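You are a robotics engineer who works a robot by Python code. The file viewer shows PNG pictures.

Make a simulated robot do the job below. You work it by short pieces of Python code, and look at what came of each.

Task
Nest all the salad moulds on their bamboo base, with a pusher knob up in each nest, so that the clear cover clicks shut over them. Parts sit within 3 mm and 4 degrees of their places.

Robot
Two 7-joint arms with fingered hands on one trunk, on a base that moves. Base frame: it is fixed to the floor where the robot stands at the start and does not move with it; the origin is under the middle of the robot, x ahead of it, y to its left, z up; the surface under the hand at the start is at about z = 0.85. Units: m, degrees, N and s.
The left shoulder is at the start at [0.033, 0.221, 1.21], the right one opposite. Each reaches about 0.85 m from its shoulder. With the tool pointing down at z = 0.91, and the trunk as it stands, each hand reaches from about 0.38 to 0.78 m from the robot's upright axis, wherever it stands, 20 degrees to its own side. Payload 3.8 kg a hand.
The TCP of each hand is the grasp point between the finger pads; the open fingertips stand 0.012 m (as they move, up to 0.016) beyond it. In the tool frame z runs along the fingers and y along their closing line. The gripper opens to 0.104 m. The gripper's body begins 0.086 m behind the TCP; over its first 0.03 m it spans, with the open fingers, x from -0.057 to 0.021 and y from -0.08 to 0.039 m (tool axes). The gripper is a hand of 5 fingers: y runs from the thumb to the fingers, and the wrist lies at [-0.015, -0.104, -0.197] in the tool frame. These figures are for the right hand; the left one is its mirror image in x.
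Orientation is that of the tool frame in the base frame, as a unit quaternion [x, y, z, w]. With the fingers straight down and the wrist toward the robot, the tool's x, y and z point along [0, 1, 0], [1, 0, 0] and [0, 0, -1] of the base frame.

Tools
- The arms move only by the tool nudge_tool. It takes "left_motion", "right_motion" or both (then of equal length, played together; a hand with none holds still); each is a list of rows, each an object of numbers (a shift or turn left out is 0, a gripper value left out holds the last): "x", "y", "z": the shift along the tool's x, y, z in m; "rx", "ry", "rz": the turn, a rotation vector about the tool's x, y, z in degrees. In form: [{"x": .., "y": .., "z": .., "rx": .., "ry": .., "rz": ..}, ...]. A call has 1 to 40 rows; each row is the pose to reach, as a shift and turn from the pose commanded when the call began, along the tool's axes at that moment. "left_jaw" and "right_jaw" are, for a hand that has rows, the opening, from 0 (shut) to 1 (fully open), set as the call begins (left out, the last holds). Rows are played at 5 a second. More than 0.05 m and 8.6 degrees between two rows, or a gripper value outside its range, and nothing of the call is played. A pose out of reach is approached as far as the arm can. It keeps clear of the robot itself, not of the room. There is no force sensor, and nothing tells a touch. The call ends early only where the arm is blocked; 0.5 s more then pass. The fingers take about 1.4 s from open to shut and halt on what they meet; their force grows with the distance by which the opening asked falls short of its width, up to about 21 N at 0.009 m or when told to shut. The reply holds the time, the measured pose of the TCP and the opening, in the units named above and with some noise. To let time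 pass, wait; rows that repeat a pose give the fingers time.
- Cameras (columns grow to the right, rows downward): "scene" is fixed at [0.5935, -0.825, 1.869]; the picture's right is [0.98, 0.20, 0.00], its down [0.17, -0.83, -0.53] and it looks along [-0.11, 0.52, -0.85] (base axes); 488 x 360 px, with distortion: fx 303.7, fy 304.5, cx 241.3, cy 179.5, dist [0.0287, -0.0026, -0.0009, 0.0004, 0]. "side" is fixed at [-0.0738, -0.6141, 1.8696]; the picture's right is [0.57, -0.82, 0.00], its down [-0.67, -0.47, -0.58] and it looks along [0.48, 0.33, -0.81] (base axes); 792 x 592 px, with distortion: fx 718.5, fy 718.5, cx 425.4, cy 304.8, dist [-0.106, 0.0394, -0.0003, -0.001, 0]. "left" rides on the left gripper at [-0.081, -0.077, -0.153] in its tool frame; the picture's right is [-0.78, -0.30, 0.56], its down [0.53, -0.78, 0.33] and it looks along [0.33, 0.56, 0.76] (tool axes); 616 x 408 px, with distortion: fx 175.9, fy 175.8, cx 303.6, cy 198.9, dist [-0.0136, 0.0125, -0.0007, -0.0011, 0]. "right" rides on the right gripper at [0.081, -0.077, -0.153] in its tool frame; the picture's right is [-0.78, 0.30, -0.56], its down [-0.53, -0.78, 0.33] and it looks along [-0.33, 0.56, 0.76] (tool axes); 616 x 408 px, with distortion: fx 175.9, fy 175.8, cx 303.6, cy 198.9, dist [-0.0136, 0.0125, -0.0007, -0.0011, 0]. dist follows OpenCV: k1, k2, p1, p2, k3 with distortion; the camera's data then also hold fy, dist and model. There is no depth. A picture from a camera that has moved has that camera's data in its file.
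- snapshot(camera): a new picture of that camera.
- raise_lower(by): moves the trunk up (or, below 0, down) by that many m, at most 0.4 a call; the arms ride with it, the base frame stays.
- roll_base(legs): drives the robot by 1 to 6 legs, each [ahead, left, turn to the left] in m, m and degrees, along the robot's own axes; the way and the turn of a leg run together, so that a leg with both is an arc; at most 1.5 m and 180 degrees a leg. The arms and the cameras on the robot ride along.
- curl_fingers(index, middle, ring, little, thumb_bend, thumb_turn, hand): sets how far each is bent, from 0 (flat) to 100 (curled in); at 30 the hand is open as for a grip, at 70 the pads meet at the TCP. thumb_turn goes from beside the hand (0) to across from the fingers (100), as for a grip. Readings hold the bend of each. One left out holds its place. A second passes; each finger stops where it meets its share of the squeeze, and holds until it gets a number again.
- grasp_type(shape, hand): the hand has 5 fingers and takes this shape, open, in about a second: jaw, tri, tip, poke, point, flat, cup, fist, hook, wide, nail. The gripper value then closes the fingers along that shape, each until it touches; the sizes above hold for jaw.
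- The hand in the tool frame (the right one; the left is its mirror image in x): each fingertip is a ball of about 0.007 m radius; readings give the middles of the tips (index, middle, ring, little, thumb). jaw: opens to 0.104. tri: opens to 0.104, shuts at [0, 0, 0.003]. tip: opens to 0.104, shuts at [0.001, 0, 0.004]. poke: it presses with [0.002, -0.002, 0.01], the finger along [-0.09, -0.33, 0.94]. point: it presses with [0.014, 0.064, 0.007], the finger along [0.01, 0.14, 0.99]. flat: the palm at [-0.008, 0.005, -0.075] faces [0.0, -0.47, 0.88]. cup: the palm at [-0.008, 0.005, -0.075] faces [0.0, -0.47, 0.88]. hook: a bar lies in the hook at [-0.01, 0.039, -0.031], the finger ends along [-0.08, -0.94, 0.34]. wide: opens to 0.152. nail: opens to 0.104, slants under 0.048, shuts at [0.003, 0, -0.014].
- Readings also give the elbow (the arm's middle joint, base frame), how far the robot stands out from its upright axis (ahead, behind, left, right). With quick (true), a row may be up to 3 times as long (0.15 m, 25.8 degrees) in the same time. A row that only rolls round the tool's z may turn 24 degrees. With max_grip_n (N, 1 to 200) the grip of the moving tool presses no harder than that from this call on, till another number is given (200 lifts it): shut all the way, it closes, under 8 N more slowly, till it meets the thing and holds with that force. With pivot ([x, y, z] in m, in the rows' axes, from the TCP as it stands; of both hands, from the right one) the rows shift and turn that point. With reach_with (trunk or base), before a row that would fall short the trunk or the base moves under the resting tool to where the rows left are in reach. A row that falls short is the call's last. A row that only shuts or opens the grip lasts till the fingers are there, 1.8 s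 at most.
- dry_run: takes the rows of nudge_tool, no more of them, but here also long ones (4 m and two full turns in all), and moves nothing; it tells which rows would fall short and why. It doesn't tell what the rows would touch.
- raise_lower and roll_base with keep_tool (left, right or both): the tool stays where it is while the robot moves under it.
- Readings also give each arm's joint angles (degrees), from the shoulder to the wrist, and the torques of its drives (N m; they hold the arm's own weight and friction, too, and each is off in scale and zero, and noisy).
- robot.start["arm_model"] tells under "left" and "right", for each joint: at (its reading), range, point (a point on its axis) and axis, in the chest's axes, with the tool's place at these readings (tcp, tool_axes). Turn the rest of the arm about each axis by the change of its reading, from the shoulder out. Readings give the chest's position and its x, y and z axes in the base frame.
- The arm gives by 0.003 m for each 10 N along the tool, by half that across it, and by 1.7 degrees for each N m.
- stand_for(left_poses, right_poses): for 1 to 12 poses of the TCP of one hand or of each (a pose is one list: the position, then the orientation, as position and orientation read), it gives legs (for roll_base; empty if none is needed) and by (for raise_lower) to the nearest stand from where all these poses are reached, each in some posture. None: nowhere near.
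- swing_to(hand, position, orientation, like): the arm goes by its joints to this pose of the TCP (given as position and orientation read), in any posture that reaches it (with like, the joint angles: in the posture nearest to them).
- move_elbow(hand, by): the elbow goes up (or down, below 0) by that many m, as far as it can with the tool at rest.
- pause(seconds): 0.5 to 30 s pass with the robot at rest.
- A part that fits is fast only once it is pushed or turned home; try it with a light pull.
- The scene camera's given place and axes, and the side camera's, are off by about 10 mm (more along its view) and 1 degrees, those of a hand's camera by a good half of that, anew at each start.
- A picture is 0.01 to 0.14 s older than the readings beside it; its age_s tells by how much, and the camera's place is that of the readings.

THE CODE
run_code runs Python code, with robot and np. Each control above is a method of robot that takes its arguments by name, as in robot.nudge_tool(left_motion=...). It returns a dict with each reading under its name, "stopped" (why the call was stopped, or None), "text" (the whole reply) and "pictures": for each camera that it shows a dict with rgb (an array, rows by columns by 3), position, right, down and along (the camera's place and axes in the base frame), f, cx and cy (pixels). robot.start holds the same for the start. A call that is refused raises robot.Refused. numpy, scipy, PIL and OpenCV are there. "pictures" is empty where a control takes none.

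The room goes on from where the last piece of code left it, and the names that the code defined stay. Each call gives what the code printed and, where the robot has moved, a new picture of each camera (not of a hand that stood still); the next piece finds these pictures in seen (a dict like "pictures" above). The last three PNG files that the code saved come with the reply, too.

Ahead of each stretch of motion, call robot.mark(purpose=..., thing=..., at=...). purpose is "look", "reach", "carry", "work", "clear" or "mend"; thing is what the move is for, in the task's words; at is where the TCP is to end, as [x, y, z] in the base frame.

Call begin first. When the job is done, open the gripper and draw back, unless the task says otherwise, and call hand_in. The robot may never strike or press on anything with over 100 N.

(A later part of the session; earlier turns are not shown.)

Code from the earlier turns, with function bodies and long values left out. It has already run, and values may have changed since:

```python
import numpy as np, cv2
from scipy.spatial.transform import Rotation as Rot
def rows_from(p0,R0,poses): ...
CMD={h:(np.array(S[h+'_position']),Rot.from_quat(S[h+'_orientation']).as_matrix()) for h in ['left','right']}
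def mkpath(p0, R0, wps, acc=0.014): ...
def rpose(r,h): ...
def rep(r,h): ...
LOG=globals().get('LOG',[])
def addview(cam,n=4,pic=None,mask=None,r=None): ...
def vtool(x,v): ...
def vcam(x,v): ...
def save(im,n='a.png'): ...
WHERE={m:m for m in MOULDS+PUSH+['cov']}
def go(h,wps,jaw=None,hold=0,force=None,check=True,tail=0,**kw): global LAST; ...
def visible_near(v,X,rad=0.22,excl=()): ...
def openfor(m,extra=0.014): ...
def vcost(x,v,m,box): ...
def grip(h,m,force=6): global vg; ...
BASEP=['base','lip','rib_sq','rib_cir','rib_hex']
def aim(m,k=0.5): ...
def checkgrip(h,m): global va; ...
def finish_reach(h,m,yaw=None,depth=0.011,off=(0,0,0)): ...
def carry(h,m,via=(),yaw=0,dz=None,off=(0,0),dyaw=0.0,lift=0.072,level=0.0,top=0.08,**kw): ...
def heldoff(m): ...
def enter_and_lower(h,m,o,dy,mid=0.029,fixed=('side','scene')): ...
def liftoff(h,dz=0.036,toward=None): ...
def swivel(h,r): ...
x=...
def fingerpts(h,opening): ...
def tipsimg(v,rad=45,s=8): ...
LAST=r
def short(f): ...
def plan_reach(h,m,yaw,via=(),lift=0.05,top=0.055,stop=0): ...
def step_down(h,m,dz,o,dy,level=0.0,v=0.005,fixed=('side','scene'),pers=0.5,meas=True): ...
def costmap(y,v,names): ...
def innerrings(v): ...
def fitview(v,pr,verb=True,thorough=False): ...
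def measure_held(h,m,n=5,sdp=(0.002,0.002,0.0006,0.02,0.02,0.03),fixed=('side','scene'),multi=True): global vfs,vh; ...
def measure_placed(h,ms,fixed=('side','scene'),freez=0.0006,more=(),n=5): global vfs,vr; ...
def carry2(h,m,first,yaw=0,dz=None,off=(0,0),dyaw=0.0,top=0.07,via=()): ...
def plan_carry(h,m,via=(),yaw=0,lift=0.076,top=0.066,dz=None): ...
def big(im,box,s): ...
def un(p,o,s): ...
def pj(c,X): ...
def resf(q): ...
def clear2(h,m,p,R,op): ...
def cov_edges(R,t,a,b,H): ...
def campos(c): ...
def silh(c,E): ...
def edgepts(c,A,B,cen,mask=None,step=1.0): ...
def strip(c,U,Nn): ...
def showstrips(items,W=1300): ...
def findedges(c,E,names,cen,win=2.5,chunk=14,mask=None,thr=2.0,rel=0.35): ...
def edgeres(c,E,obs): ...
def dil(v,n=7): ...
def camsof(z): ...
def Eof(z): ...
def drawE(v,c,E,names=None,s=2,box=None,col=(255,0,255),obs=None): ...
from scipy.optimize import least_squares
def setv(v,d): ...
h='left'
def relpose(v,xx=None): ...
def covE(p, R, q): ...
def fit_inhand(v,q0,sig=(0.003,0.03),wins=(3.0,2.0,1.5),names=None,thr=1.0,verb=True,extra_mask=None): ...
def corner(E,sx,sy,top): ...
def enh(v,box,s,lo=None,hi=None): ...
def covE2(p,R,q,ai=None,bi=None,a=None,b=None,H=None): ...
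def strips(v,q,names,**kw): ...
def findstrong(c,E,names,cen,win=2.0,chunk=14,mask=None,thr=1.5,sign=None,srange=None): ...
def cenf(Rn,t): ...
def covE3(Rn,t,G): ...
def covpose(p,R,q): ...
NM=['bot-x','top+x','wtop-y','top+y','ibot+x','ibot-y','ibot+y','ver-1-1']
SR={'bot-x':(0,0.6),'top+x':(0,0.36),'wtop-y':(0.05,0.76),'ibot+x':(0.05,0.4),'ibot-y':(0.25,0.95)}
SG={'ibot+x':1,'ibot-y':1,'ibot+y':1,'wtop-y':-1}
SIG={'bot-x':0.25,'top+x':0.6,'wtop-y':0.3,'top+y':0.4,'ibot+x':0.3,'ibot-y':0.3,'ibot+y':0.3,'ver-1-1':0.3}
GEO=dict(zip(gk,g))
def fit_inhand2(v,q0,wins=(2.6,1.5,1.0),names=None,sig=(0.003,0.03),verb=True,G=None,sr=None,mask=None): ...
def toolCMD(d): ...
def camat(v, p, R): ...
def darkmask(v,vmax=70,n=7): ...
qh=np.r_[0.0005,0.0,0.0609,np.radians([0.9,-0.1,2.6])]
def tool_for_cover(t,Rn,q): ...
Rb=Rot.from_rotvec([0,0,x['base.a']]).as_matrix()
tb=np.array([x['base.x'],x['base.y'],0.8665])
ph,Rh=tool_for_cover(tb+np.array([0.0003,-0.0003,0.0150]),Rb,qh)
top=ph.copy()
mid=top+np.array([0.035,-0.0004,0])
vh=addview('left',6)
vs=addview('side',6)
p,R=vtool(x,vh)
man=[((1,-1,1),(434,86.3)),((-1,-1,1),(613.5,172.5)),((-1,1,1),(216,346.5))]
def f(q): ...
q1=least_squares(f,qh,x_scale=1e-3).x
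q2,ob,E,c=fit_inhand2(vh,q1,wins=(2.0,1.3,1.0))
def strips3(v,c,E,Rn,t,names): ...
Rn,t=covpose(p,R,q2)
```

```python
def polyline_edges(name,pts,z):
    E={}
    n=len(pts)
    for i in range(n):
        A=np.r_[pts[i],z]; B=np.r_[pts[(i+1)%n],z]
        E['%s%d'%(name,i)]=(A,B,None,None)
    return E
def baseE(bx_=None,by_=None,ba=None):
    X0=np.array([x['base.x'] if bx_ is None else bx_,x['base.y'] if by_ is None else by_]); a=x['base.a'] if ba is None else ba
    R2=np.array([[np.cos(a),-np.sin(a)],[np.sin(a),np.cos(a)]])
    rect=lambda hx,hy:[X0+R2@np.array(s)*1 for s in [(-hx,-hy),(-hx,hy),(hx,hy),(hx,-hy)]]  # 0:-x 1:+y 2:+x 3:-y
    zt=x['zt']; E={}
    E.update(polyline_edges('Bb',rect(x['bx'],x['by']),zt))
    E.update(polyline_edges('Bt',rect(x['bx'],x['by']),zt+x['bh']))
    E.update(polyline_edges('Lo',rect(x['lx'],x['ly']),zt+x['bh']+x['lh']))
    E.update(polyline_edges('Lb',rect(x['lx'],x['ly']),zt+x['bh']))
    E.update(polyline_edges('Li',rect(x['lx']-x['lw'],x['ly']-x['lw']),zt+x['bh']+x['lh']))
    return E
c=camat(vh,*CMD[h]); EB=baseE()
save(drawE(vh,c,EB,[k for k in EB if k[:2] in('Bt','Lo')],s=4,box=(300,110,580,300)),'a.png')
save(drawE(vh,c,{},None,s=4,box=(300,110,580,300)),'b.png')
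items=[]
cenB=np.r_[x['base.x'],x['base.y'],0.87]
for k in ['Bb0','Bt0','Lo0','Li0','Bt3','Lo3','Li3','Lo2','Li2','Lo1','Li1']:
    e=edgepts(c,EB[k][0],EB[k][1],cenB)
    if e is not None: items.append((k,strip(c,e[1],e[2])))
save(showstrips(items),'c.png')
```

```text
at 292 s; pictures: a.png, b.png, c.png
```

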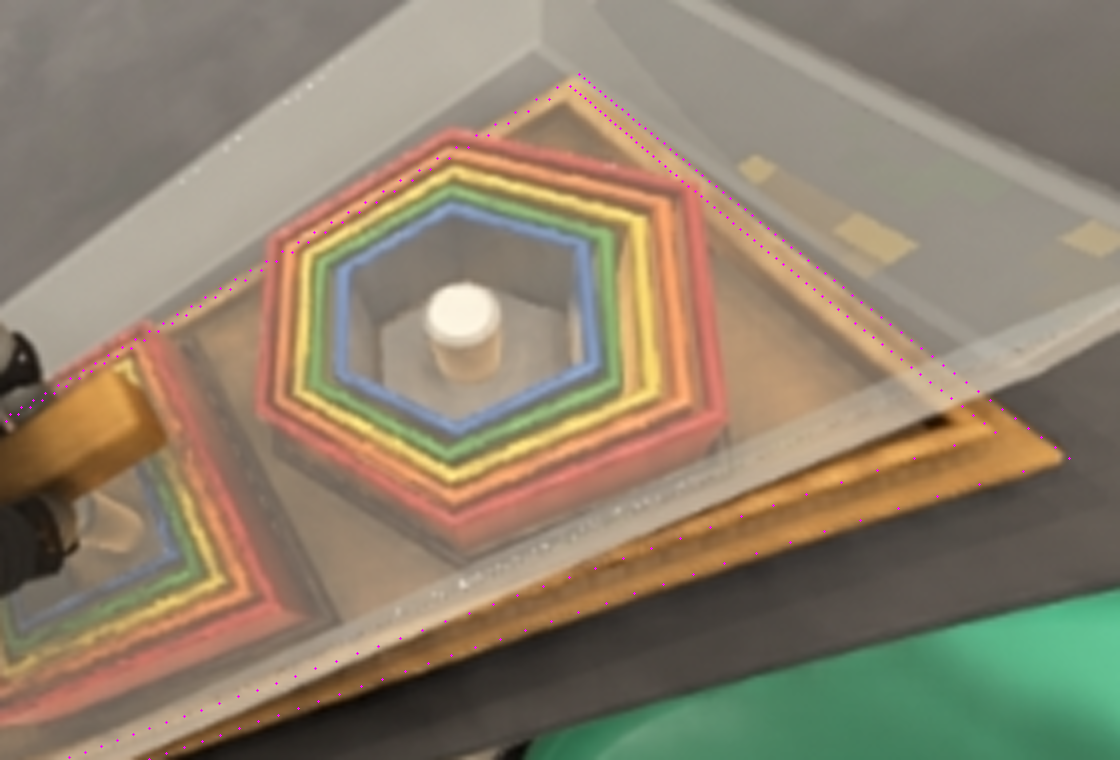

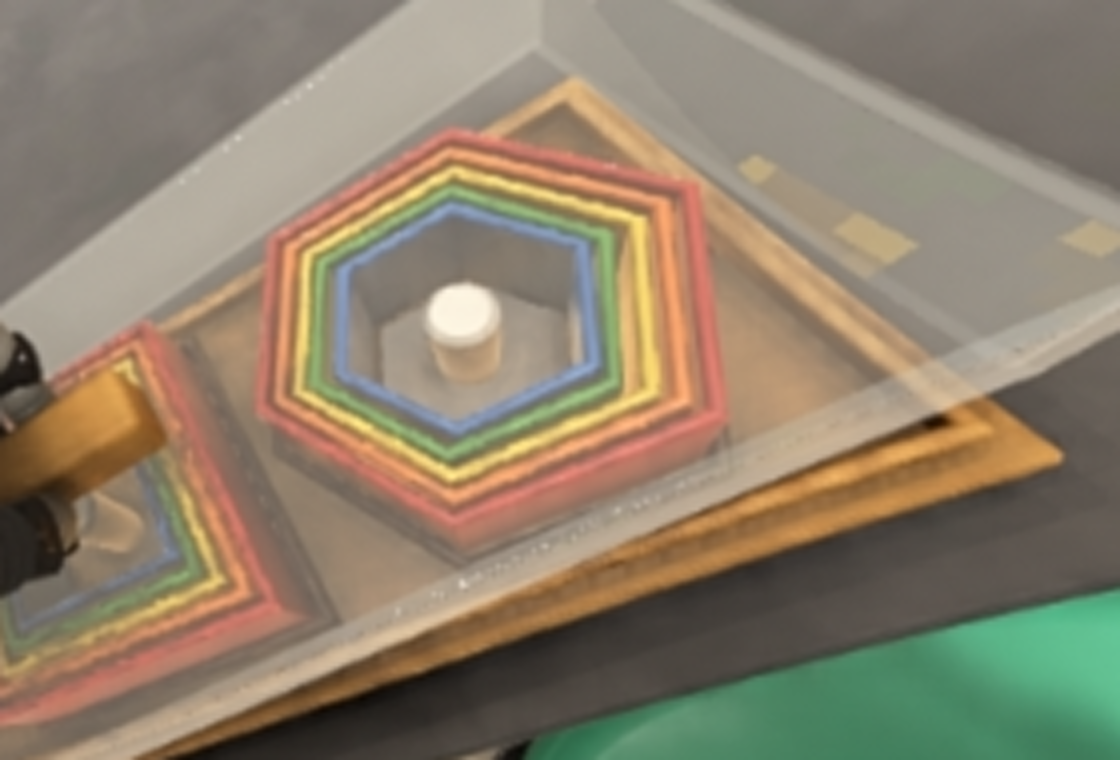

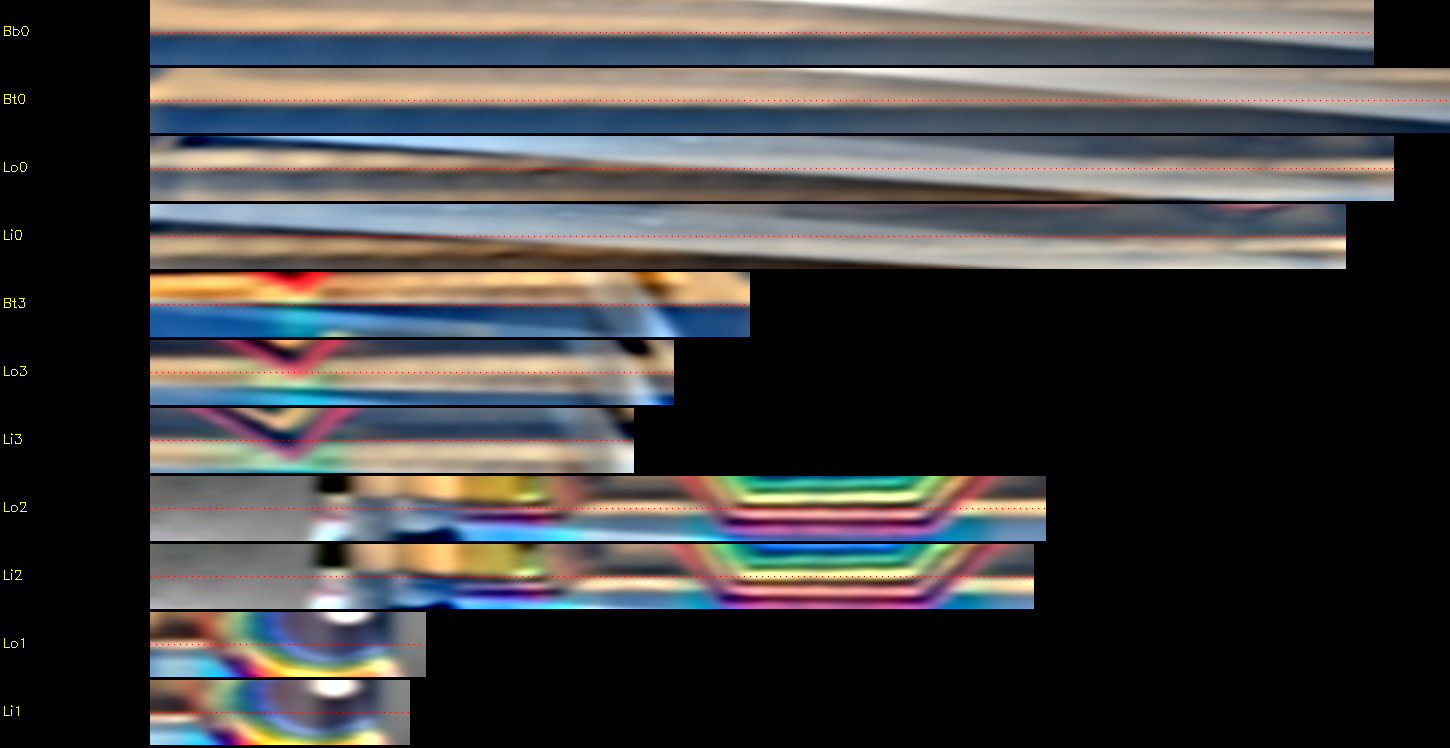

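```python
def redE():
    E={}; z=x['zt']+x['bh']+x['h']
    out={}
    for sh,n in (('hex',6),('sq',4)):
        w=WHERE['red_'+sh]; cx,cy,a=x[w+'.x'],x[w+'.y'],x[w+'.a']
        zz=x.get(w+'.z',None)
        ap=x['a_red']; r=ap/np.cos(np.pi/n)
        pts=[np.array([cx,cy])+r*np.array([np.cos(a+(i+0.5)*2*np.pi/n),np.sin(a+(i+0.5)*2*np.pi/n)]) for i in range(n)]
        E.update(polyline_edges('R'+sh,pts,z+0.001)); out[sh]=np.array([cx,cy,z])
    return E,out
ER,cR=redE()
print(cR,[ (k,x[k]) for k in x if k.startswith(WHERE['red_hex'])])
save(drawE(vh,c,ER,None,s=4,box=(270,110,550,310)),'a.png')
```

```text
{'hex': array([ 0.353 , -0.1055,  0.9049]), 'sq': array([0.3528, 0.0051, 0.9049])} [('red_hex@273.x', np.float64(0.35301689511490936)), ('red_hex@273.y', np.float64(-0.10551457765715481)), ('red_hex@273.z', np.float64(0.0012222167295418732)), ('red_hex@273.on', 1), ('red_hex@273.a', np.float64(-0.02311834032822733))]
at 292 s; pictures: a.png
```

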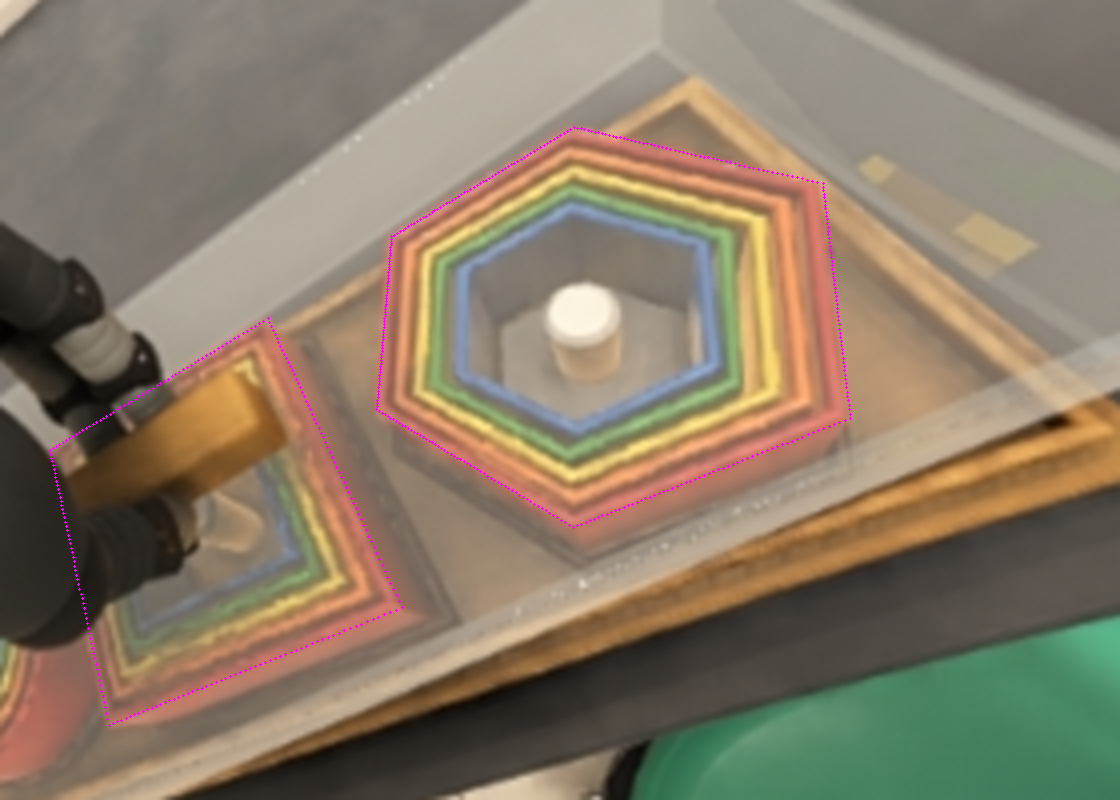

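```python
BN=['Bb0','Bt3','Bt2','Lo0','Lo1','Rhex0','Rhex1','Rhex2','Rhex3','Rhex4','Rhex5','Rsq2','Rsq3']
BSG={'Bb0':-1,'Bt3':-1,'Bt2':-1,'Lo0':-1,'Lo1':-1}
def occl_mask(c,E,shape,keys=('bot-x','top-x','ibot-y','ibot+x','ibot+y'),w=2):
    m=np.zeros(shape,np.uint8)
    for k in keys:
        X=E[k][0][None]+np.linspace(0,1,80)[:,None]*(E[k][1]-E[k][0])[None]
        U=pj(c,X); U=U[np.isfinite(U).all(1)&(abs(U)<3000).all(1)]
        cv2.polylines(m,[np.round(U).astype(np.int32)],False,1,2*w+1)
    return m
def stackmask(c,shape,pad=0.002,which=('hex','sq','cir')):
    m=np.zeros(shape,np.uint8); z0=x['zt']+x['bh']; z1=z0+x['h']+0.001
    for sh,n in (('hex',6),('sq',4),('cir',32)):
        if sh not in which: continue
        w=WHERE['red_'+sh]; cx,cy,a=x[w+'.x'],x[w+'.y'],x.get(w+'.a',0)
        r=(x['a_red']+pad)/np.cos(np.pi/n); an=a+(np.arange(n)+0.5)*2*np.pi/n
        X=np.array([[cx+r*np.cos(t),cy+r*np.sin(t),z] for t in an for z in (z0,z1)])
        cv2.fillConvexPoly(m,cv2.convexHull(np.round(pj(c,X)).astype(np.int32)),1)
    return m
def handlemask(c,Rn,t,shape,pad=0.003):
    m=np.zeros(shape,np.uint8)
    X=np.array([t+Rn@np.array([sx*(0.009+pad),sy*(0.035+pad),z]) for sx in(-1,1) for sy in(-1,1) for z in(0.045,0.066)])
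    cv2.fillConvexPoly(m,cv2.convexHull(np.round(pj(c,X)).astype(np.int32)),1); return m
NMS2=['top+x','ver+1-1','ibot+x','bot-y']
SGS2={'top+x':-1,'ver+1-1':-1,'ibot+x':1}
def jointfit(vh,vs,q0,d0=None,cmd=None,verb=True,hn=None,wins=(1.6,1.2,1.0),sn=('top+x','ver+1-1'),dsig=(0.0012,0.002),sr=None):
    cmd=cmd or CMD['left']; hn=hn or NM
    tl=lambda d:(cmd[0]+d[:3],Rot.from_rotvec(d[3:]).as_matrix()@cmd[1])
    z=np.r_[q0,np.zeros(6) if d0 is None else d0]; EB=baseE(); EB.update(redE()[0]); cR=redE()[1]
    cenb=lambda k: cR['hex'] if k.startswith('Rhex') else cR['sq'] if k.startswith('Rsq') else np.r_[x['base.x'],x['base.y'],EB[k][0][2]]
    cs=vcam(x,vs) if vs else None; shp=vh['pic']['rgb'].shape[:2]
    for win in wins:
        p,R=tl(z[6:]); Rn,t=covpose(p,R,z[:6]); E=covE3(Rn,t,GEO); c=camat(vh,p,R)
        hm=np.maximum(dil(vh),handlemask(c,Rn,t,shp)); sm=stackmask(c,shp); om=occl_mask(c,E,shp)
        obh=findstrong(c,E,[k for k in hn if not k.startswith('ibot')],cenf(Rn,t),win=win,mask=hm,sign=SG,srange=sr or SR)
        obh+=findstrong(c,E,[k for k in hn if k.startswith('ibot')],cenf(Rn,t),win=win,mask=np.maximum(hm,sm),sign=SG,srange=sr or SR,chunk=8)
        obb=findstrong(c,EB,[k for k in BN if k[0]!='R'],cenb,win=win,mask=np.maximum(np.maximum(hm,sm),om),sign=BSG,chunk=8)
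        obb+=findstrong(c,EB,[k for k in BN if k[0]=='R'],cenb,win=win,mask=np.maximum(hm,om),chunk=8)
        obs_=findstrong(cs,E,sn,cenf(Rn,t),win=win,mask=darkmask(vs),sign=SGS2,srange={'top+x':(0.02,0.55)},chunk=10,thr=1.0) if vs else []
        sg=np.array([SIG[o['k']] for o in obh])*1.5
        def F(z,raw=False):
            p,R=tl(z[6:]); E=covE3(*covpose(p,R,z[:6]),GEO); c=camat(vh,p,R)
            r1=edgeres(c,E,obh); r2=edgeres(cs,E,obs_) if vs else np.zeros(0); r3=edgeres(c,EB,obb)
            if raw: return r1,r2,r3
            return np.r_[r1/sg,r2/0.4,r3/0.45,z[6:9]/dsig[0],z[9:]/dsig[1],(z[:3]-q0[:3])/0.003,(z[3:6]-q0[3:])/0.03]
        s=least_squares(F,z,loss='soft_l1',x_scale=1e-3); z=s.x
    def seat(z):
        p,R=tl(z[6:]); Rn,t=covpose(p,R,z[:6])
        return np.r_[Rb.T@(t-tb),Rot.from_matrix(Rb.T@Rn).as_rotvec()]
    C=np.linalg.inv(s.jac.T@s.jac); J=np.array([(seat(z+1e-6*e)-seat(z))/1e-6 for e in np.eye(12)]).T; sd=np.sqrt(np.diag(J@C@J.T))
    o=seat(z)
    if verb:
        r1,r2,r3=F(z,True)
        for k in hn: print('  h',k,np.round([ri for ri,o_ in zip(r1,obh) if o_['k']==k],2))
        for k in sn: print('  s',k,np.round([ri for ri,o_ in zip(r2,obs_) if o_['k']==k],2))
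        for k in BN: print('  b',k,np.round([ri for ri,o_ in zip(r3,obb) if o_['k']==k],2))
    print('q',np.round(z[:3]*1000,2),np.round(np.degrees(z[3:6]),2),'tool-CMD',np.round(z[6:9]*1000,2),np.round(np.degrees(z[9:]),2))
    print('cover vs seat mm',np.round(o[:3]*1000,2),'deg',np.round(np.degrees(o[3:]),2),' sd',np.round(sd[:3]*1000,2),np.round(np.degrees(sd[3:]),2))
    p,R=tl(z[6:]); Rn,t=covpose(p,R,z[:6]); E=covE3(Rn,t,GEO); E.update(EB)
    return dict(z=z,o=o,E=E,c=camat(vh,p,R),obs=obh+obb,obs_s=obs_,p=p,R=R,Rn=Rn,t=t)
J1=jointfit(vh,vs,q2)
save(drawE(vh,J1['c'],J1['E'],NM+BN,s=3,box=(200,70,616,360),obs=J1['obs']),'a.png')
save(drawE(vs,vcam(x,vs),J1['E'],['bot-x','bot-y','top+x','ibot+x','top-y','top-x','ver+1-1','ver-1-1','Bt3','Bt0','Bb3'],s=6,box=(200,230,400,390),obs=J1['obs_s']),'b.png')
```

```text
h bot-x [ 0.12  0.05  0.05  0.05  0.1   0.22  0.3   0.3  -0.03 -0.22 -0.18 -0.11  0.   -0.02 -0.06 -0.    0.01]
  h top+x [-0.21 -0.18 -0.11 -0.14 -0.02 -0.07 -0.03 -0.07 -0.1 ]
  h wtop-y [ 0.26  0.22  0.21  0.11  0.11  0.03 -0.06 -0.12 -0.16 -0.31]
  h top+y [-0.44 -0.18 -0.06 -0.06]
  h ibot+x [0.24 0.21 0.27 0.24 0.24 0.26 0.29 0.32]
  h ibot-y [-0.28 -0.24 -0.28 -0.33 -0.85  1.09  0.37  0.12 -0.31]
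  h ibot+y [0.04 0.08]
  h ver-1-1 [ 0.09 -0.13 -0.26]
  s top+x [-0.25 -0.14 -0.16 -0.16 -0.15 -0.04 -0.11 -0.11 -0.03]
  s ver+1-1 [0.64]
  b Bb0 [ 0.09  0.09  0.03  0.07  0.11  0.02  0.05 -0.03 -0.05 -0.15 -0.01  0.19 -0.12 -0.1  -0.19 -0.06 -0.08 -0.19 -0.19 -0.19 -0.08 -0.19 -0.07 -0.1  -0.19 -0.05]
  b Bt3 [-0.07 -0.11 -0.01 -0.02  0.07  0.28  0.34]
  b Bt2 [-0.05  0.06 -0.06]
  b Lo0 [-0.03 -0.26  0.01 -0.08 -0.45  0.01 -0.22 -0.04 -0.22 -0.21  0.12 -0.09 -0.23  0.02]
  b Lo1 []
  b Rhex0 [-0.28 -0.37 -0.45 -0.13]
  b Rhex1 [-0.29 -0.34  0.11  0.11 -0.32 -0.09]
  b Rhex2 [0.41 0.23 0.44 0.33 0.52 0.36 0.53 0.52]
  b Rhex3 [-0.17 -0.15 -0.04 -0.08  0.24 -0.02]
  b Rhex4 [ 0.52  0.44 -0.   -0.25 -0.12 -0.16 -0.61]
  b Rhex5 [-0.25 -0.43]
  b Rsq2 [-0.08 -0.03 -0.25 -0.28 -0.09 -0.39 -0.33  0.36 -0.54]
  b Rsq3 []
q [ 1.24 -0.33 60.94] [ 1.39 -0.35 -0.87] tool-CMD [-0.16 -0.49 -0.64] [-0.02 -0.53 -0.2 ]
cover vs seat mm [ 0.35 -0.09 14.33] deg [-0.32 -0.05  3.27]  sd [0.18 0.26 0.36] [0.19 0.27 0.09]
at 292 s; pictures: a.png, b.png
```

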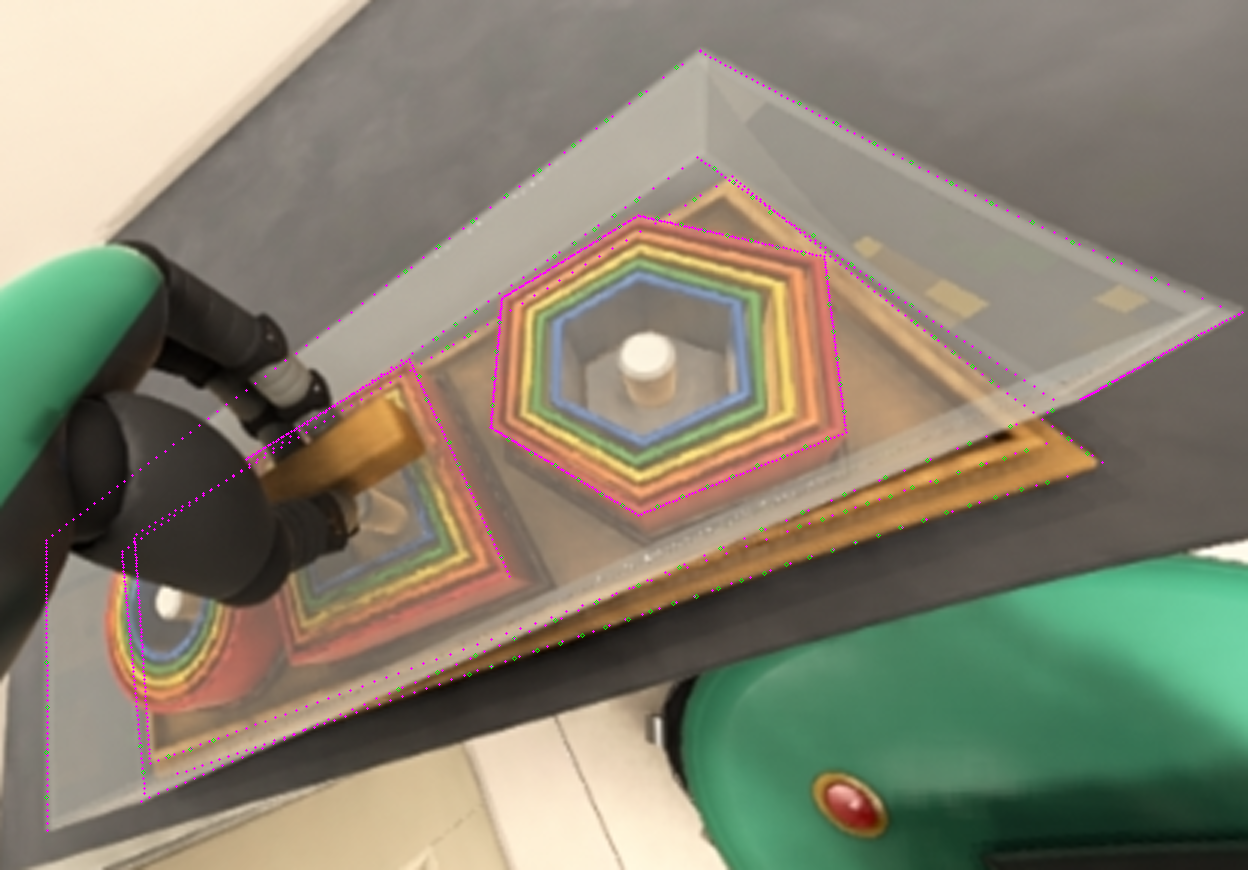

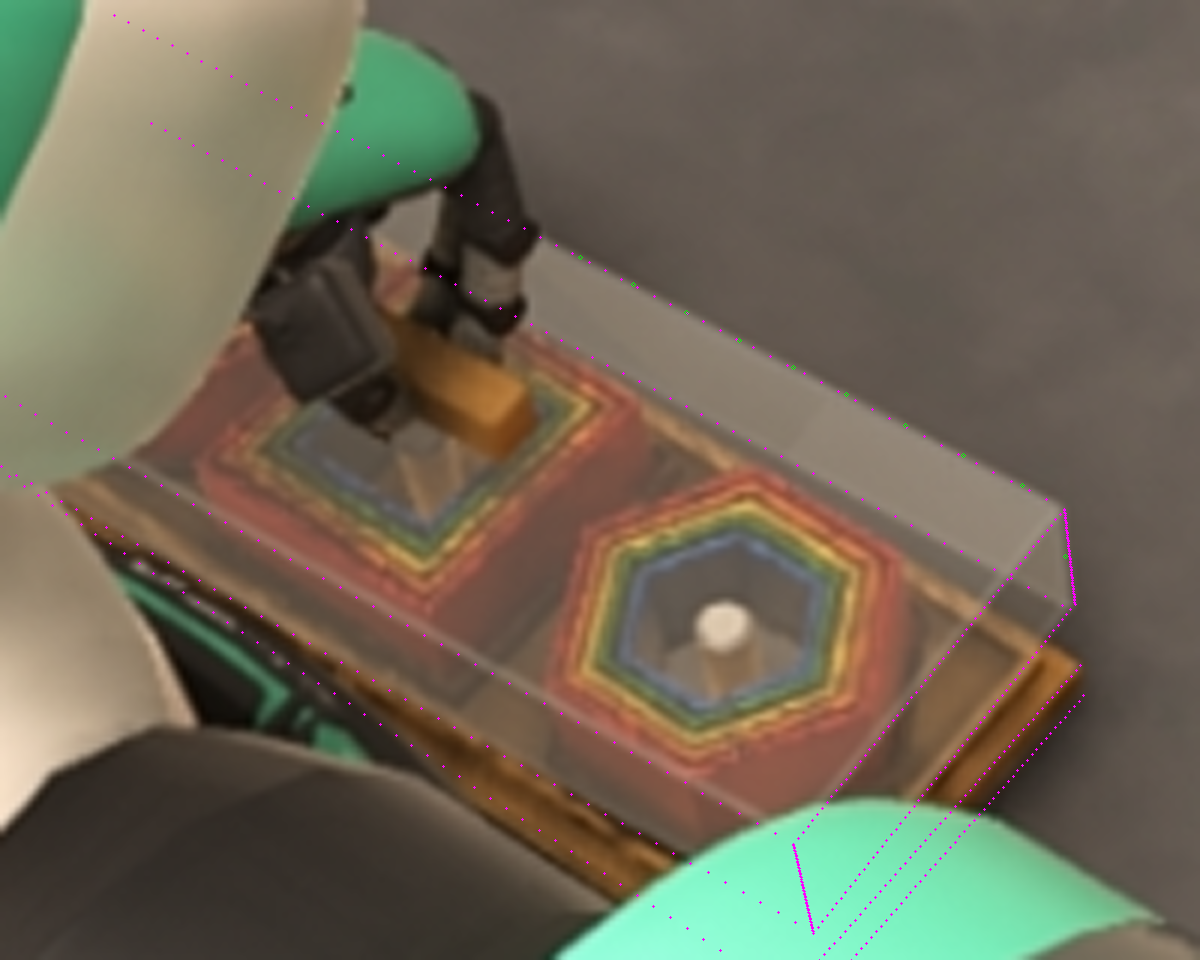

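```python
print(short(go)); print(short(mkpath))
```

```text
wps <TO_BOOL > <POP_JUMP_IF_FALSE to L1> mkpath + NULL <LIST 0> CMD h <B_SUBSCR > <LIST_EXTEND 1> wps <LIST_APPEND 1> <CALL_INTRINSIC_1 INTRINSIC_LIST_TO_TUPLE> <CALL_FUNCTION_EX 0> <JUMP_FORWARD to L2> CMD h <B_SUBSCR > <LIST 1> ->poses 
 CMD h <B_SUBSCR > <LIST 1> hold <B_OP *> poses <B_OP +> poses -1 <B_SUBSCR > <LIST 1> tail <B_OP *> <B_OP +> ->poses rows_from + NULL <LIST 0> CMD h <B_SUBSCR > <LIST_EXTEND 1> poses <LIST_APPEND 1> <CALL_INTRINSIC_1 INTRINSIC_LIST_TO_TUPLE> <CALL_FUNCTION_EX 0> ->rows len + NULL rows <CALL 1> 40 <COMPARE_OP bool(<=)> <POP_JUMP_IF_TRUE to L3>  len + NULL rows <CALL 1> <CALL 0> <RAISE_VARARGS 1> 
 check <TO_BOOL > <POP_JUMP_IF_FALSE to L6> wps <TO_BOOL > <POP_JUMP_IF_FALSE to L6> 'reach_with' kw <CONTAINS_OP 1> <POP_JUMP_IF_FALSE to L6> 
 robot dry_run () <MAP 0> h '_motion' <B_OP +> rows <MAP 1> <DICT_MERGE 1> <CALL_FUNCTION_EX 1> 'text' <B_SUBSCR > ->t 
 t startswith + NULL|self 'every row' <CALL 1> <TO_BOOL > <POP_JUMP_IF_TRUE to L4> RuntimeError + NULL t <CALL 1> <RAISE_VARARGS 1> 
 pathq + NULL h, poses <CALL 2> ->Q 
 Q None None <SLICE 2> 3 <TUPLE 2> <B_SUBSCR > max + NULL|self <CALL 0> max + NULL 142.0 LAST h '_joint angles' <B_OP +> <B_SUBSCR > 3 <B_SUBSCR > 0.01 <B_OP +> <CALL 2> <COMPARE_OP bool(>)> <POP_JUMP_IF_TRUE to L5> Q 1 None <SLICE 2> 7 <TUPLE 2> <B_SUBSCR > max + NULL|self 0 ('initial',) <CALL_KW 1> 1.5 <COMPARE_OP bool(>)> <POP_JUMP_IF_FALSE to L6> print + NULL np round + NULL|self Q 1 <CALL 2> <CALL 1> RuntimeError + NULL 'near a joint limit' <CALL 1> <RAISE_VARARGS 1> 
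 h '_motion' <B_OP +> rows <MAP 1> ->a, a update + NULL|self kw <CALL 1> 
 jaw <POP_JUMP_IF_NONE to L7> float + NULL np clip + NULL|self jaw 0.104 <B_OP /> 0 1 <CALL 3> <CALL 1> a, h '_jaw' <B_OP +> -> 
 force <POP_JUMP_IF_NONE to L8> force, a 'max_grip_n' -> 
 robot nudge_tool () <MAP 0> a <DICT_MERGE 1> <CALL_FUNCTION_EX 1> ->r, poses -1 <B_SUBSCR > CMD h -> r ->LAST LOG append + NULL|self r items + NULL|self <CALL 0> <GET_ITER > k v <SWAP 3> <MAP 0> <SWAP 2> <GET_ITER > <FOR_ITER to L11> <UNPACK_SEQUENCE 2> ->k, v k 'pictures' <COMPARE_OP bool(!=)> <POP_JUMP_IF_TRUE to L10> <JUMP_BACKWARD to L9> k, v <MAP_ADD 2> <JUMP_BACKWARD to L9> <END_FOR > <SWAP 3> ->v ->k <CALL 1> rep + NULL r, h <CALL 2> 
 r <GET_ITER > k <SWAP 2> <LIST 0> <SWAP 2> <GET_ITER > <FOR_ITER to L16> ->k, k S <CONTAINS_OP 1> <POP_JUMP_IF_TRUE to L13> <JUMP_BACKWARD to L12> k 'pictures' <COMPARE_OP bool(!=)> <POP_JUMP_IF_TRUE to L14> <JUMP_BACKWARD to L12> 'allow a turn' k <CONTAINS_OP 1> <POP_JUMP_IF_TRUE to L15> <JUMP_BACKWARD to L12> k <LIST_APPEND 2> <JUMP_BACKWARD to L12> <END_FOR > ->odd ->k 
 odd <TO_BOOL > <POP_JUMP_IF_FALSE to L19> print + NULL odd <GET_ITER > k <SWAP 2> <MAP 0> <SWAP 2> <GET_ITER > <FOR_ITER to L18> ->k, k r, k <B_SUBSCR > <MAP_ADD 2> <JUMP_BACKWARD to L17> <END_FOR > <SWAP 2> ->k <CALL 1> 
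 r 'stopped' <B_SUBSCR > <TO_BOOL > <POP_JUMP_IF_TRUE to L20> 'out of reach' r 'text' <B_SUBSCR > <CONTAINS_OP 0> <POP_JUMP_IF_FALSE to L21> 
 rpose + NULL r, h <CALL 2> CMD h -> print + NULL r 'text' <B_SUBSCR > <CALL 1> RuntimeError + NULL 'ended early: ' str + NULL r 'stopped' <B_SUBSCR > <CALL 1> <B_OP +> <CALL 1> <RAISE_VARARGS 1> 
 r <RETURN_VALUE > 
 <SWAP 2> 
 <SWAP 3> ->v ->k <RERAISE 0> 
 <SWAP 2> 
 <SWAP 2> ->k <RERAISE 0> 
 <SWAP 2> 
 <SWAP 2> ->k <RERAISE 0>

 np zeros + NULL|self 6 <CALL 1> <LIST 1> ->Q <LIST 0> ->V <LIST 0> ->RAD 
 wps <GET_ITER > <FOR_ITER to L2> <UNPACK_SEQUENCE 4> ->p, R ->v, rad 
 Q append + NULL|self np r_ np array + NULL|self p float <CALL 2> p0 <B_OP -> Rot from_matrix + NULL|self R, R0 T <B_OP @> <CALL 1> as_rotvec + NULL|self <CALL 0> <TUPLE 2> <B_SUBSCR > <CALL 1> V append + NULL|self v <CALL 1> RAD append + NULL|self rad <CALL 1> <JUMP_BACKWARD to L1> 
 <END_FOR > 
 np array + NULL|self Q <CALL 1> ->Q <code object <lambda> at 0x7f85c9aa6fa0, file "<string>", line 7> <MAKE_FUNCTION > ->ln 
 Q 0 <B_SUBSCR > <LIST 1> ->P, V 0 <B_SUBSCR > <LIST 1> ->PV, Q 0 <B_SUBSCR > ->cur 
 range + NULL 1 len + NULL Q <CALL 1> <CALL 2> <GET_ITER > <EXTENDED_ARG 1> <FOR_ITER to L11> ->i 
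 Q, i <B_SUBSCR > Q, i 1 <B_OP -> <B_SUBSCR > <B_OP -> ->a ln a <CALL 1> ->la 
 i len + NULL Q <CALL 1> 1 <B_OP -> <COMPARE_OP bool(<)> <POP_JUMP_IF_FALSE to L4> RAD, i 1 <B_OP -> <B_SUBSCR > 0 <COMPARE_OP bool(>)> <POP_JUMP_IF_FALSE to L4> 
 Q, i 1 <B_OP +> <B_SUBSCR > Q, i <B_SUBSCR > <B_OP -> ->b ln b <CALL 1> ->lb min + NULL RAD, i 1 <B_OP -> <B_SUBSCR > ln Q, i <B_SUBSCR > cur <B_OP -> <CALL 1> <CALL 2> ->ra min + NULL RAD, i 1 <B_OP -> <B_SUBSCR > 2 <B_OP *> lb 0.5 <B_OP *> <CALL 2> ->rb 
 Q, i <B_SUBSCR > a ra <B_OP *> la <B_OP /> <B_OP -> ->A Q, i <B_SUBSCR > b rb <B_OP *> lb <B_OP /> <B_OP +> ->B <JUMP_FORWARD to L5> 
 Q, i <B_SUBSCR > <COPY 1> ->A ->B 
 int + NULL ln A cur <B_OP -> <CALL 1> 0.001 <B_OP /> <CALL 1> 2 <B_OP +> ->n 
 np linspace + NULL|self 0 1 n <CALL 3> 1 None <B_SLICE > <GET_ITER > <FOR_ITER to L7> ->s P append + NULL|self cur A cur <B_OP -> s <B_OP *> <B_OP +> <CALL 1> PV append + NULL|self V, i 1 <B_OP -> <B_SUBSCR > <CALL 1> <JUMP_BACKWARD to L6> <END_FOR > 
 A B <IS_OP 1> <POP_JUMP_IF_FALSE to L10> ln B A <B_OP -> <CALL 1> 1e-06 <COMPARE_OP bool(>)> <POP_JUMP_IF_FALSE to L10> 
 np linspace + NULL|self 0 1 30 <CALL 3> 1 None <B_SLICE > <GET_ITER > <FOR_ITER to L9> ->s P append + NULL|self 1 s <B_OP -> 2 <B_OP **> A <B_OP *> 2 s <B_OP *> 1 s <B_OP -> <B_OP *> Q, i <B_SUBSCR > <B_OP *> <B_OP +> s s <B_OP *> B <B_OP *> <B_OP +> <CALL 1> PV append + NULL|self V, i 1 <B_OP -> <B_SUBSCR > 1 s <B_OP -> <B_OP *> V, i <B_SUBSCR > s <B_OP *> <B_OP +> <CALL 1> <JUMP_BACKWARD to L8> <END_FOR > 
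 B ->cur <EXTENDED_ARG 1> <JUMP_BACKWARD to L3> 
 <END_FOR > 
 np array + NULL|self P <CALL 1> ->P np array + NULL|self np diff + NULL|self P 0 ('axis',) <CALL_KW 2> <GET_ITER > d <SWAP 2> <LIST 0> <SWAP 2> <GET_ITER > <FOR_ITER to L13> ->d ln d <CALL 1> <LIST_APPEND 2> <JUMP_BACKWARD to L12> <END_FOR > <SWAP 2> ->d <CALL 1> ->ds np array + NULL|self PV float <CALL 2> ->v 0.002 <COPY 1> v 0 -> v -1 -> 
 range + NULL 1 len + NULL v <CALL 1> <CALL 2> <GET_ITER > <FOR_ITER to L15> ->i min + NULL v, i <B_SUBSCR > np sqrt + NULL|self v, i 1 <B_OP -> <B_SUBSCR > 2 <B_OP **> 2 acc <B_OP *> ds i 1 <B_OP -> <B_SUBSCR > <B_OP *> <B_OP +> <CALL 1> <CALL 2> v, i -> <JUMP_BACKWARD to L14> <END_FOR > 
 range + NULL len + NULL v <CALL 1> 2 <B_OP -> -1 -1 <CALL 3> <GET_ITER > <FOR_ITER to L17> ->i min + NULL v, i <B_SUBSCR > np sqrt + NULL|self v, i 1 <B_OP +> <B_SUBSCR > 2 <B_OP **> 2 acc <B_OP *> ds i <B_SUBSCR > <B_OP *> <B_OP +> <CALL 1> <CALL 2> v, i -> <JUMP_BACKWARD to L16> <END_FOR > 
 np r_ 0 np cumsum + NULL|self 2 ds <B_OP *> v 1 None <B_SLICE > v None -1 <B_SLICE > <B_OP +> <B_OP /> <CALL 1> <TUPLE 2> <B_SUBSCR > ->T max + NULL int + NULL np ceil + NULL|self T -1 <B_SUBSCR > <CALL 1> <CALL 1> 1 <CALL 2> ->n <LIST 0> ->out 
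 np arange + NULL|self 1 n 1 <B_OP +> <CALL 2> T -1 <B_SUBSCR > <B_OP *> n <B_OP /> <GET_ITER > <FOR_ITER to L21> ->t 
 np array + NULL|self range + NULL 6 <CALL 1> <GET_ITER > j <SWAP 2> <LIST 0> <SWAP 2> <GET_ITER > <FOR_ITER to L20> ->j np interp + NULL|self t T P None None <SLICE 2> j <TUPLE 2> <B_SUBSCR > <CALL 3> <LIST_APPEND 2> <JUMP_BACKWARD to L19> <END_FOR > <SWAP 2> ->j <CALL 1> ->q out append + NULL|self p0 q None 3 <B_SLICE > <B_OP +> Rot from_rotvec + NULL|self q 3 None <B_SLICE > <CALL 1> as_matrix + NULL|self <CALL 0> R0 <B_OP @> <TUPLE 2> <CALL 1> <JUMP_BACKWARD to L18> 
 <END_FOR > 
 out <RETURN_VALUE > 
 <SWAP 2> 
 <SWAP 2> ->d <RERAISE 0> 
 <SWAP 2> 
 <SWAP 2> ->j <RERAISE 0>
at 292 s; pictures: none, as the robot has not moved
```

```python
def glide(h,p,R,n,tail=0,ease=True,**kw):
    global LAST
    p0,R0=CMD[h]; rv=Rot.from_matrix(R@R0.T).as_rotvec()
    S_=[(lambda u:u*u*(3-2*u) if ease else u)((i+1)/n) for i in range(n)]+[1.0]*tail
    poses=[(p0+s*(p-p0),Rot.from_rotvec(s*rv).as_matrix()@R0) for s in S_]
    return play(h,poses,**kw)
def play(h,poses,**kw):
    global LAST
    rows=rows_from(*CMD[h],poses)
    t=robot.dry_run(**{h+'_motion':rows})['text']
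    if not t.startswith('every row'): raise RuntimeError(t)
    r=robot.nudge_tool(**{h+'_motion':rows},**kw); CMD[h]=poses[-1]; LAST=r
    LOG.append({k:v for k,v in r.items() if k!='pictures'}); rep(r,h)
    if r['stopped'] or 'out of reach' in r['text']:
        CMD[h]=rpose(r,h); print(r['text'])
    return r
def corrected(J,height,gain=(1,1,1),dxy=(0,0)):
    o=J['o']; g=np.array(gain)
    dR=Rb@Rot.from_rotvec(-o[3:]*g).as_matrix()@Rb.T
    tt=tb+Rb@np.array([dxy[0],dxy[1],height])
    p,R=CMD['left']
    return tt+dR@(p-J['t']),dR@R
pn,Rn_=corrected(J1,0.0100,gain=(0.6,0,1))
print(pn,np.degrees(Rot.from_matrix(Rn_@CMD[h][1].T).as_rotvec()))
r=glide(h,pn,Rn_,6,tail=1)
print(LAST['left_fingertips'],LAST['left_width'])
vh2=addview('left',6); vh2['vmax']=110; vs2=addview('side',6)
J2=jointfit(vh2,vs2,J1['z'][:6],J1['z'][6:],wins=(2.5,1.6,1.2,1.0))
save(drawE(vh2,J2['c'],J2['E'],NM+BN,s=3,box=(200,70,616,360),obs=J2['obs']),'a.png')
save(drawE(vh2,J2['c'],{},None,s=3,box=(200,70,616,360)),'b.png')
```

```text
[ 0.3527 -0.0032  0.9381] [ 0.1932 -0.0027 -3.2685]
t=293.0 left stopped=None p=[ 0.3548 -0.0035  0.936 ] yaw=-1.62 tilt=[-0.09 -0.89] err_mm=[ 2.1 -0.3 -2.1] err_deg=[-0.34  0.02 -0.14] w=0.0106 q=[-17, 66, -25, 133, 9, -56, 62] elbow=[0.0256, 0.2411, 1.224]
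[[-0.0075, 0.0119, 0.0037], [0.01, 0.0115, 0.0038], [0.0247, -0.0039, -0.0656], [0.0375, -0.005, -0.0705], [-0.0004, -0.015, 0.0023]] 0.0106
  h bot-x [ 0.03  0.    0.03  0.04  0.02  0.05  0.05  0.06  0.05  0.09  0.07  0.06  0.04 -0.   -0.03 -0.04 -0.06 -0.06]
  h top+x [0.06 0.08 0.04 0.06 0.15 0.08 0.09 0.08 0.09]
  h wtop-y [ 0.01  0.05  0.02  0.01 -0.05  0.01 -0.07 -0.01 -0.28 -0.2 ]
  h top+y [-0.18 -0.03  0.09  0.19]
  h ibot+x [0.23 0.28]
  h ibot-y [0.   0.07 0.08 0.04 0.06 0.35 0.1  0.07 0.22]
  h ibot+y [0.06 0.02]
  h ver-1-1 [-0.2  -0.23 -0.3 ]
  s top+x [-0.54 -0.47 -0.34 -0.29 -0.17 -0.08 -0.02  0.09  0.13]
  s ver+1-1 [-0.23]
  b Bb0 [-0.08  0.21 -0.09 -0.13  0.09 -0.01 -0.19  0.12 -0.12  0.09 -0.24 -0.25  0.12 -0.14 -0.16 -0.11 -0.04 -0.21 -0.05 -0.14 -0.15 -0.16 -0.12 -0.1  -0.14 -0.03
 -0.15 -0.08 -0.02  0.   -0.01  0.06  0.07  0.18  0.35  0.26]
  b Bt3 []
  b Bt2 [-1.02]
  b Lo0 []
  b Lo1 []
  b Rhex0 [-0.16 -0.21 -0.01]
  b Rhex1 [-0.09 -0.21  0.17 -0.33 -0.06 -0.25]
  b Rhex2 [0.53 0.69 0.58 0.56 0.49 0.37 0.53 0.5 ]
  b Rhex3 [-0.04 -0.08  0.04 -0.04 -0.22 -0.23]
  b Rhex4 [0.38 0.42 0.4  0.03]
  b Rhex5 []
  b Rsq2 [-0.44 -0.22 -0.12 -0.44  0.08  0.1  -0.24]
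  b Rsq3 []
q [ 1.32 -0.38 60.69] [ 1.25 -0.45 -0.39] tool-CMD [-3.31 -0.26  2.91] [-0.04 -2.35  0.04]
cover vs seat mm [-1.25  0.31 13.86] deg [-0.18 -2.   -0.25]  sd [0.17 0.28 0.44] [0.2  0.3  0.08]
at 293 s; pictures: scene, left, side, a.png, b.png
```

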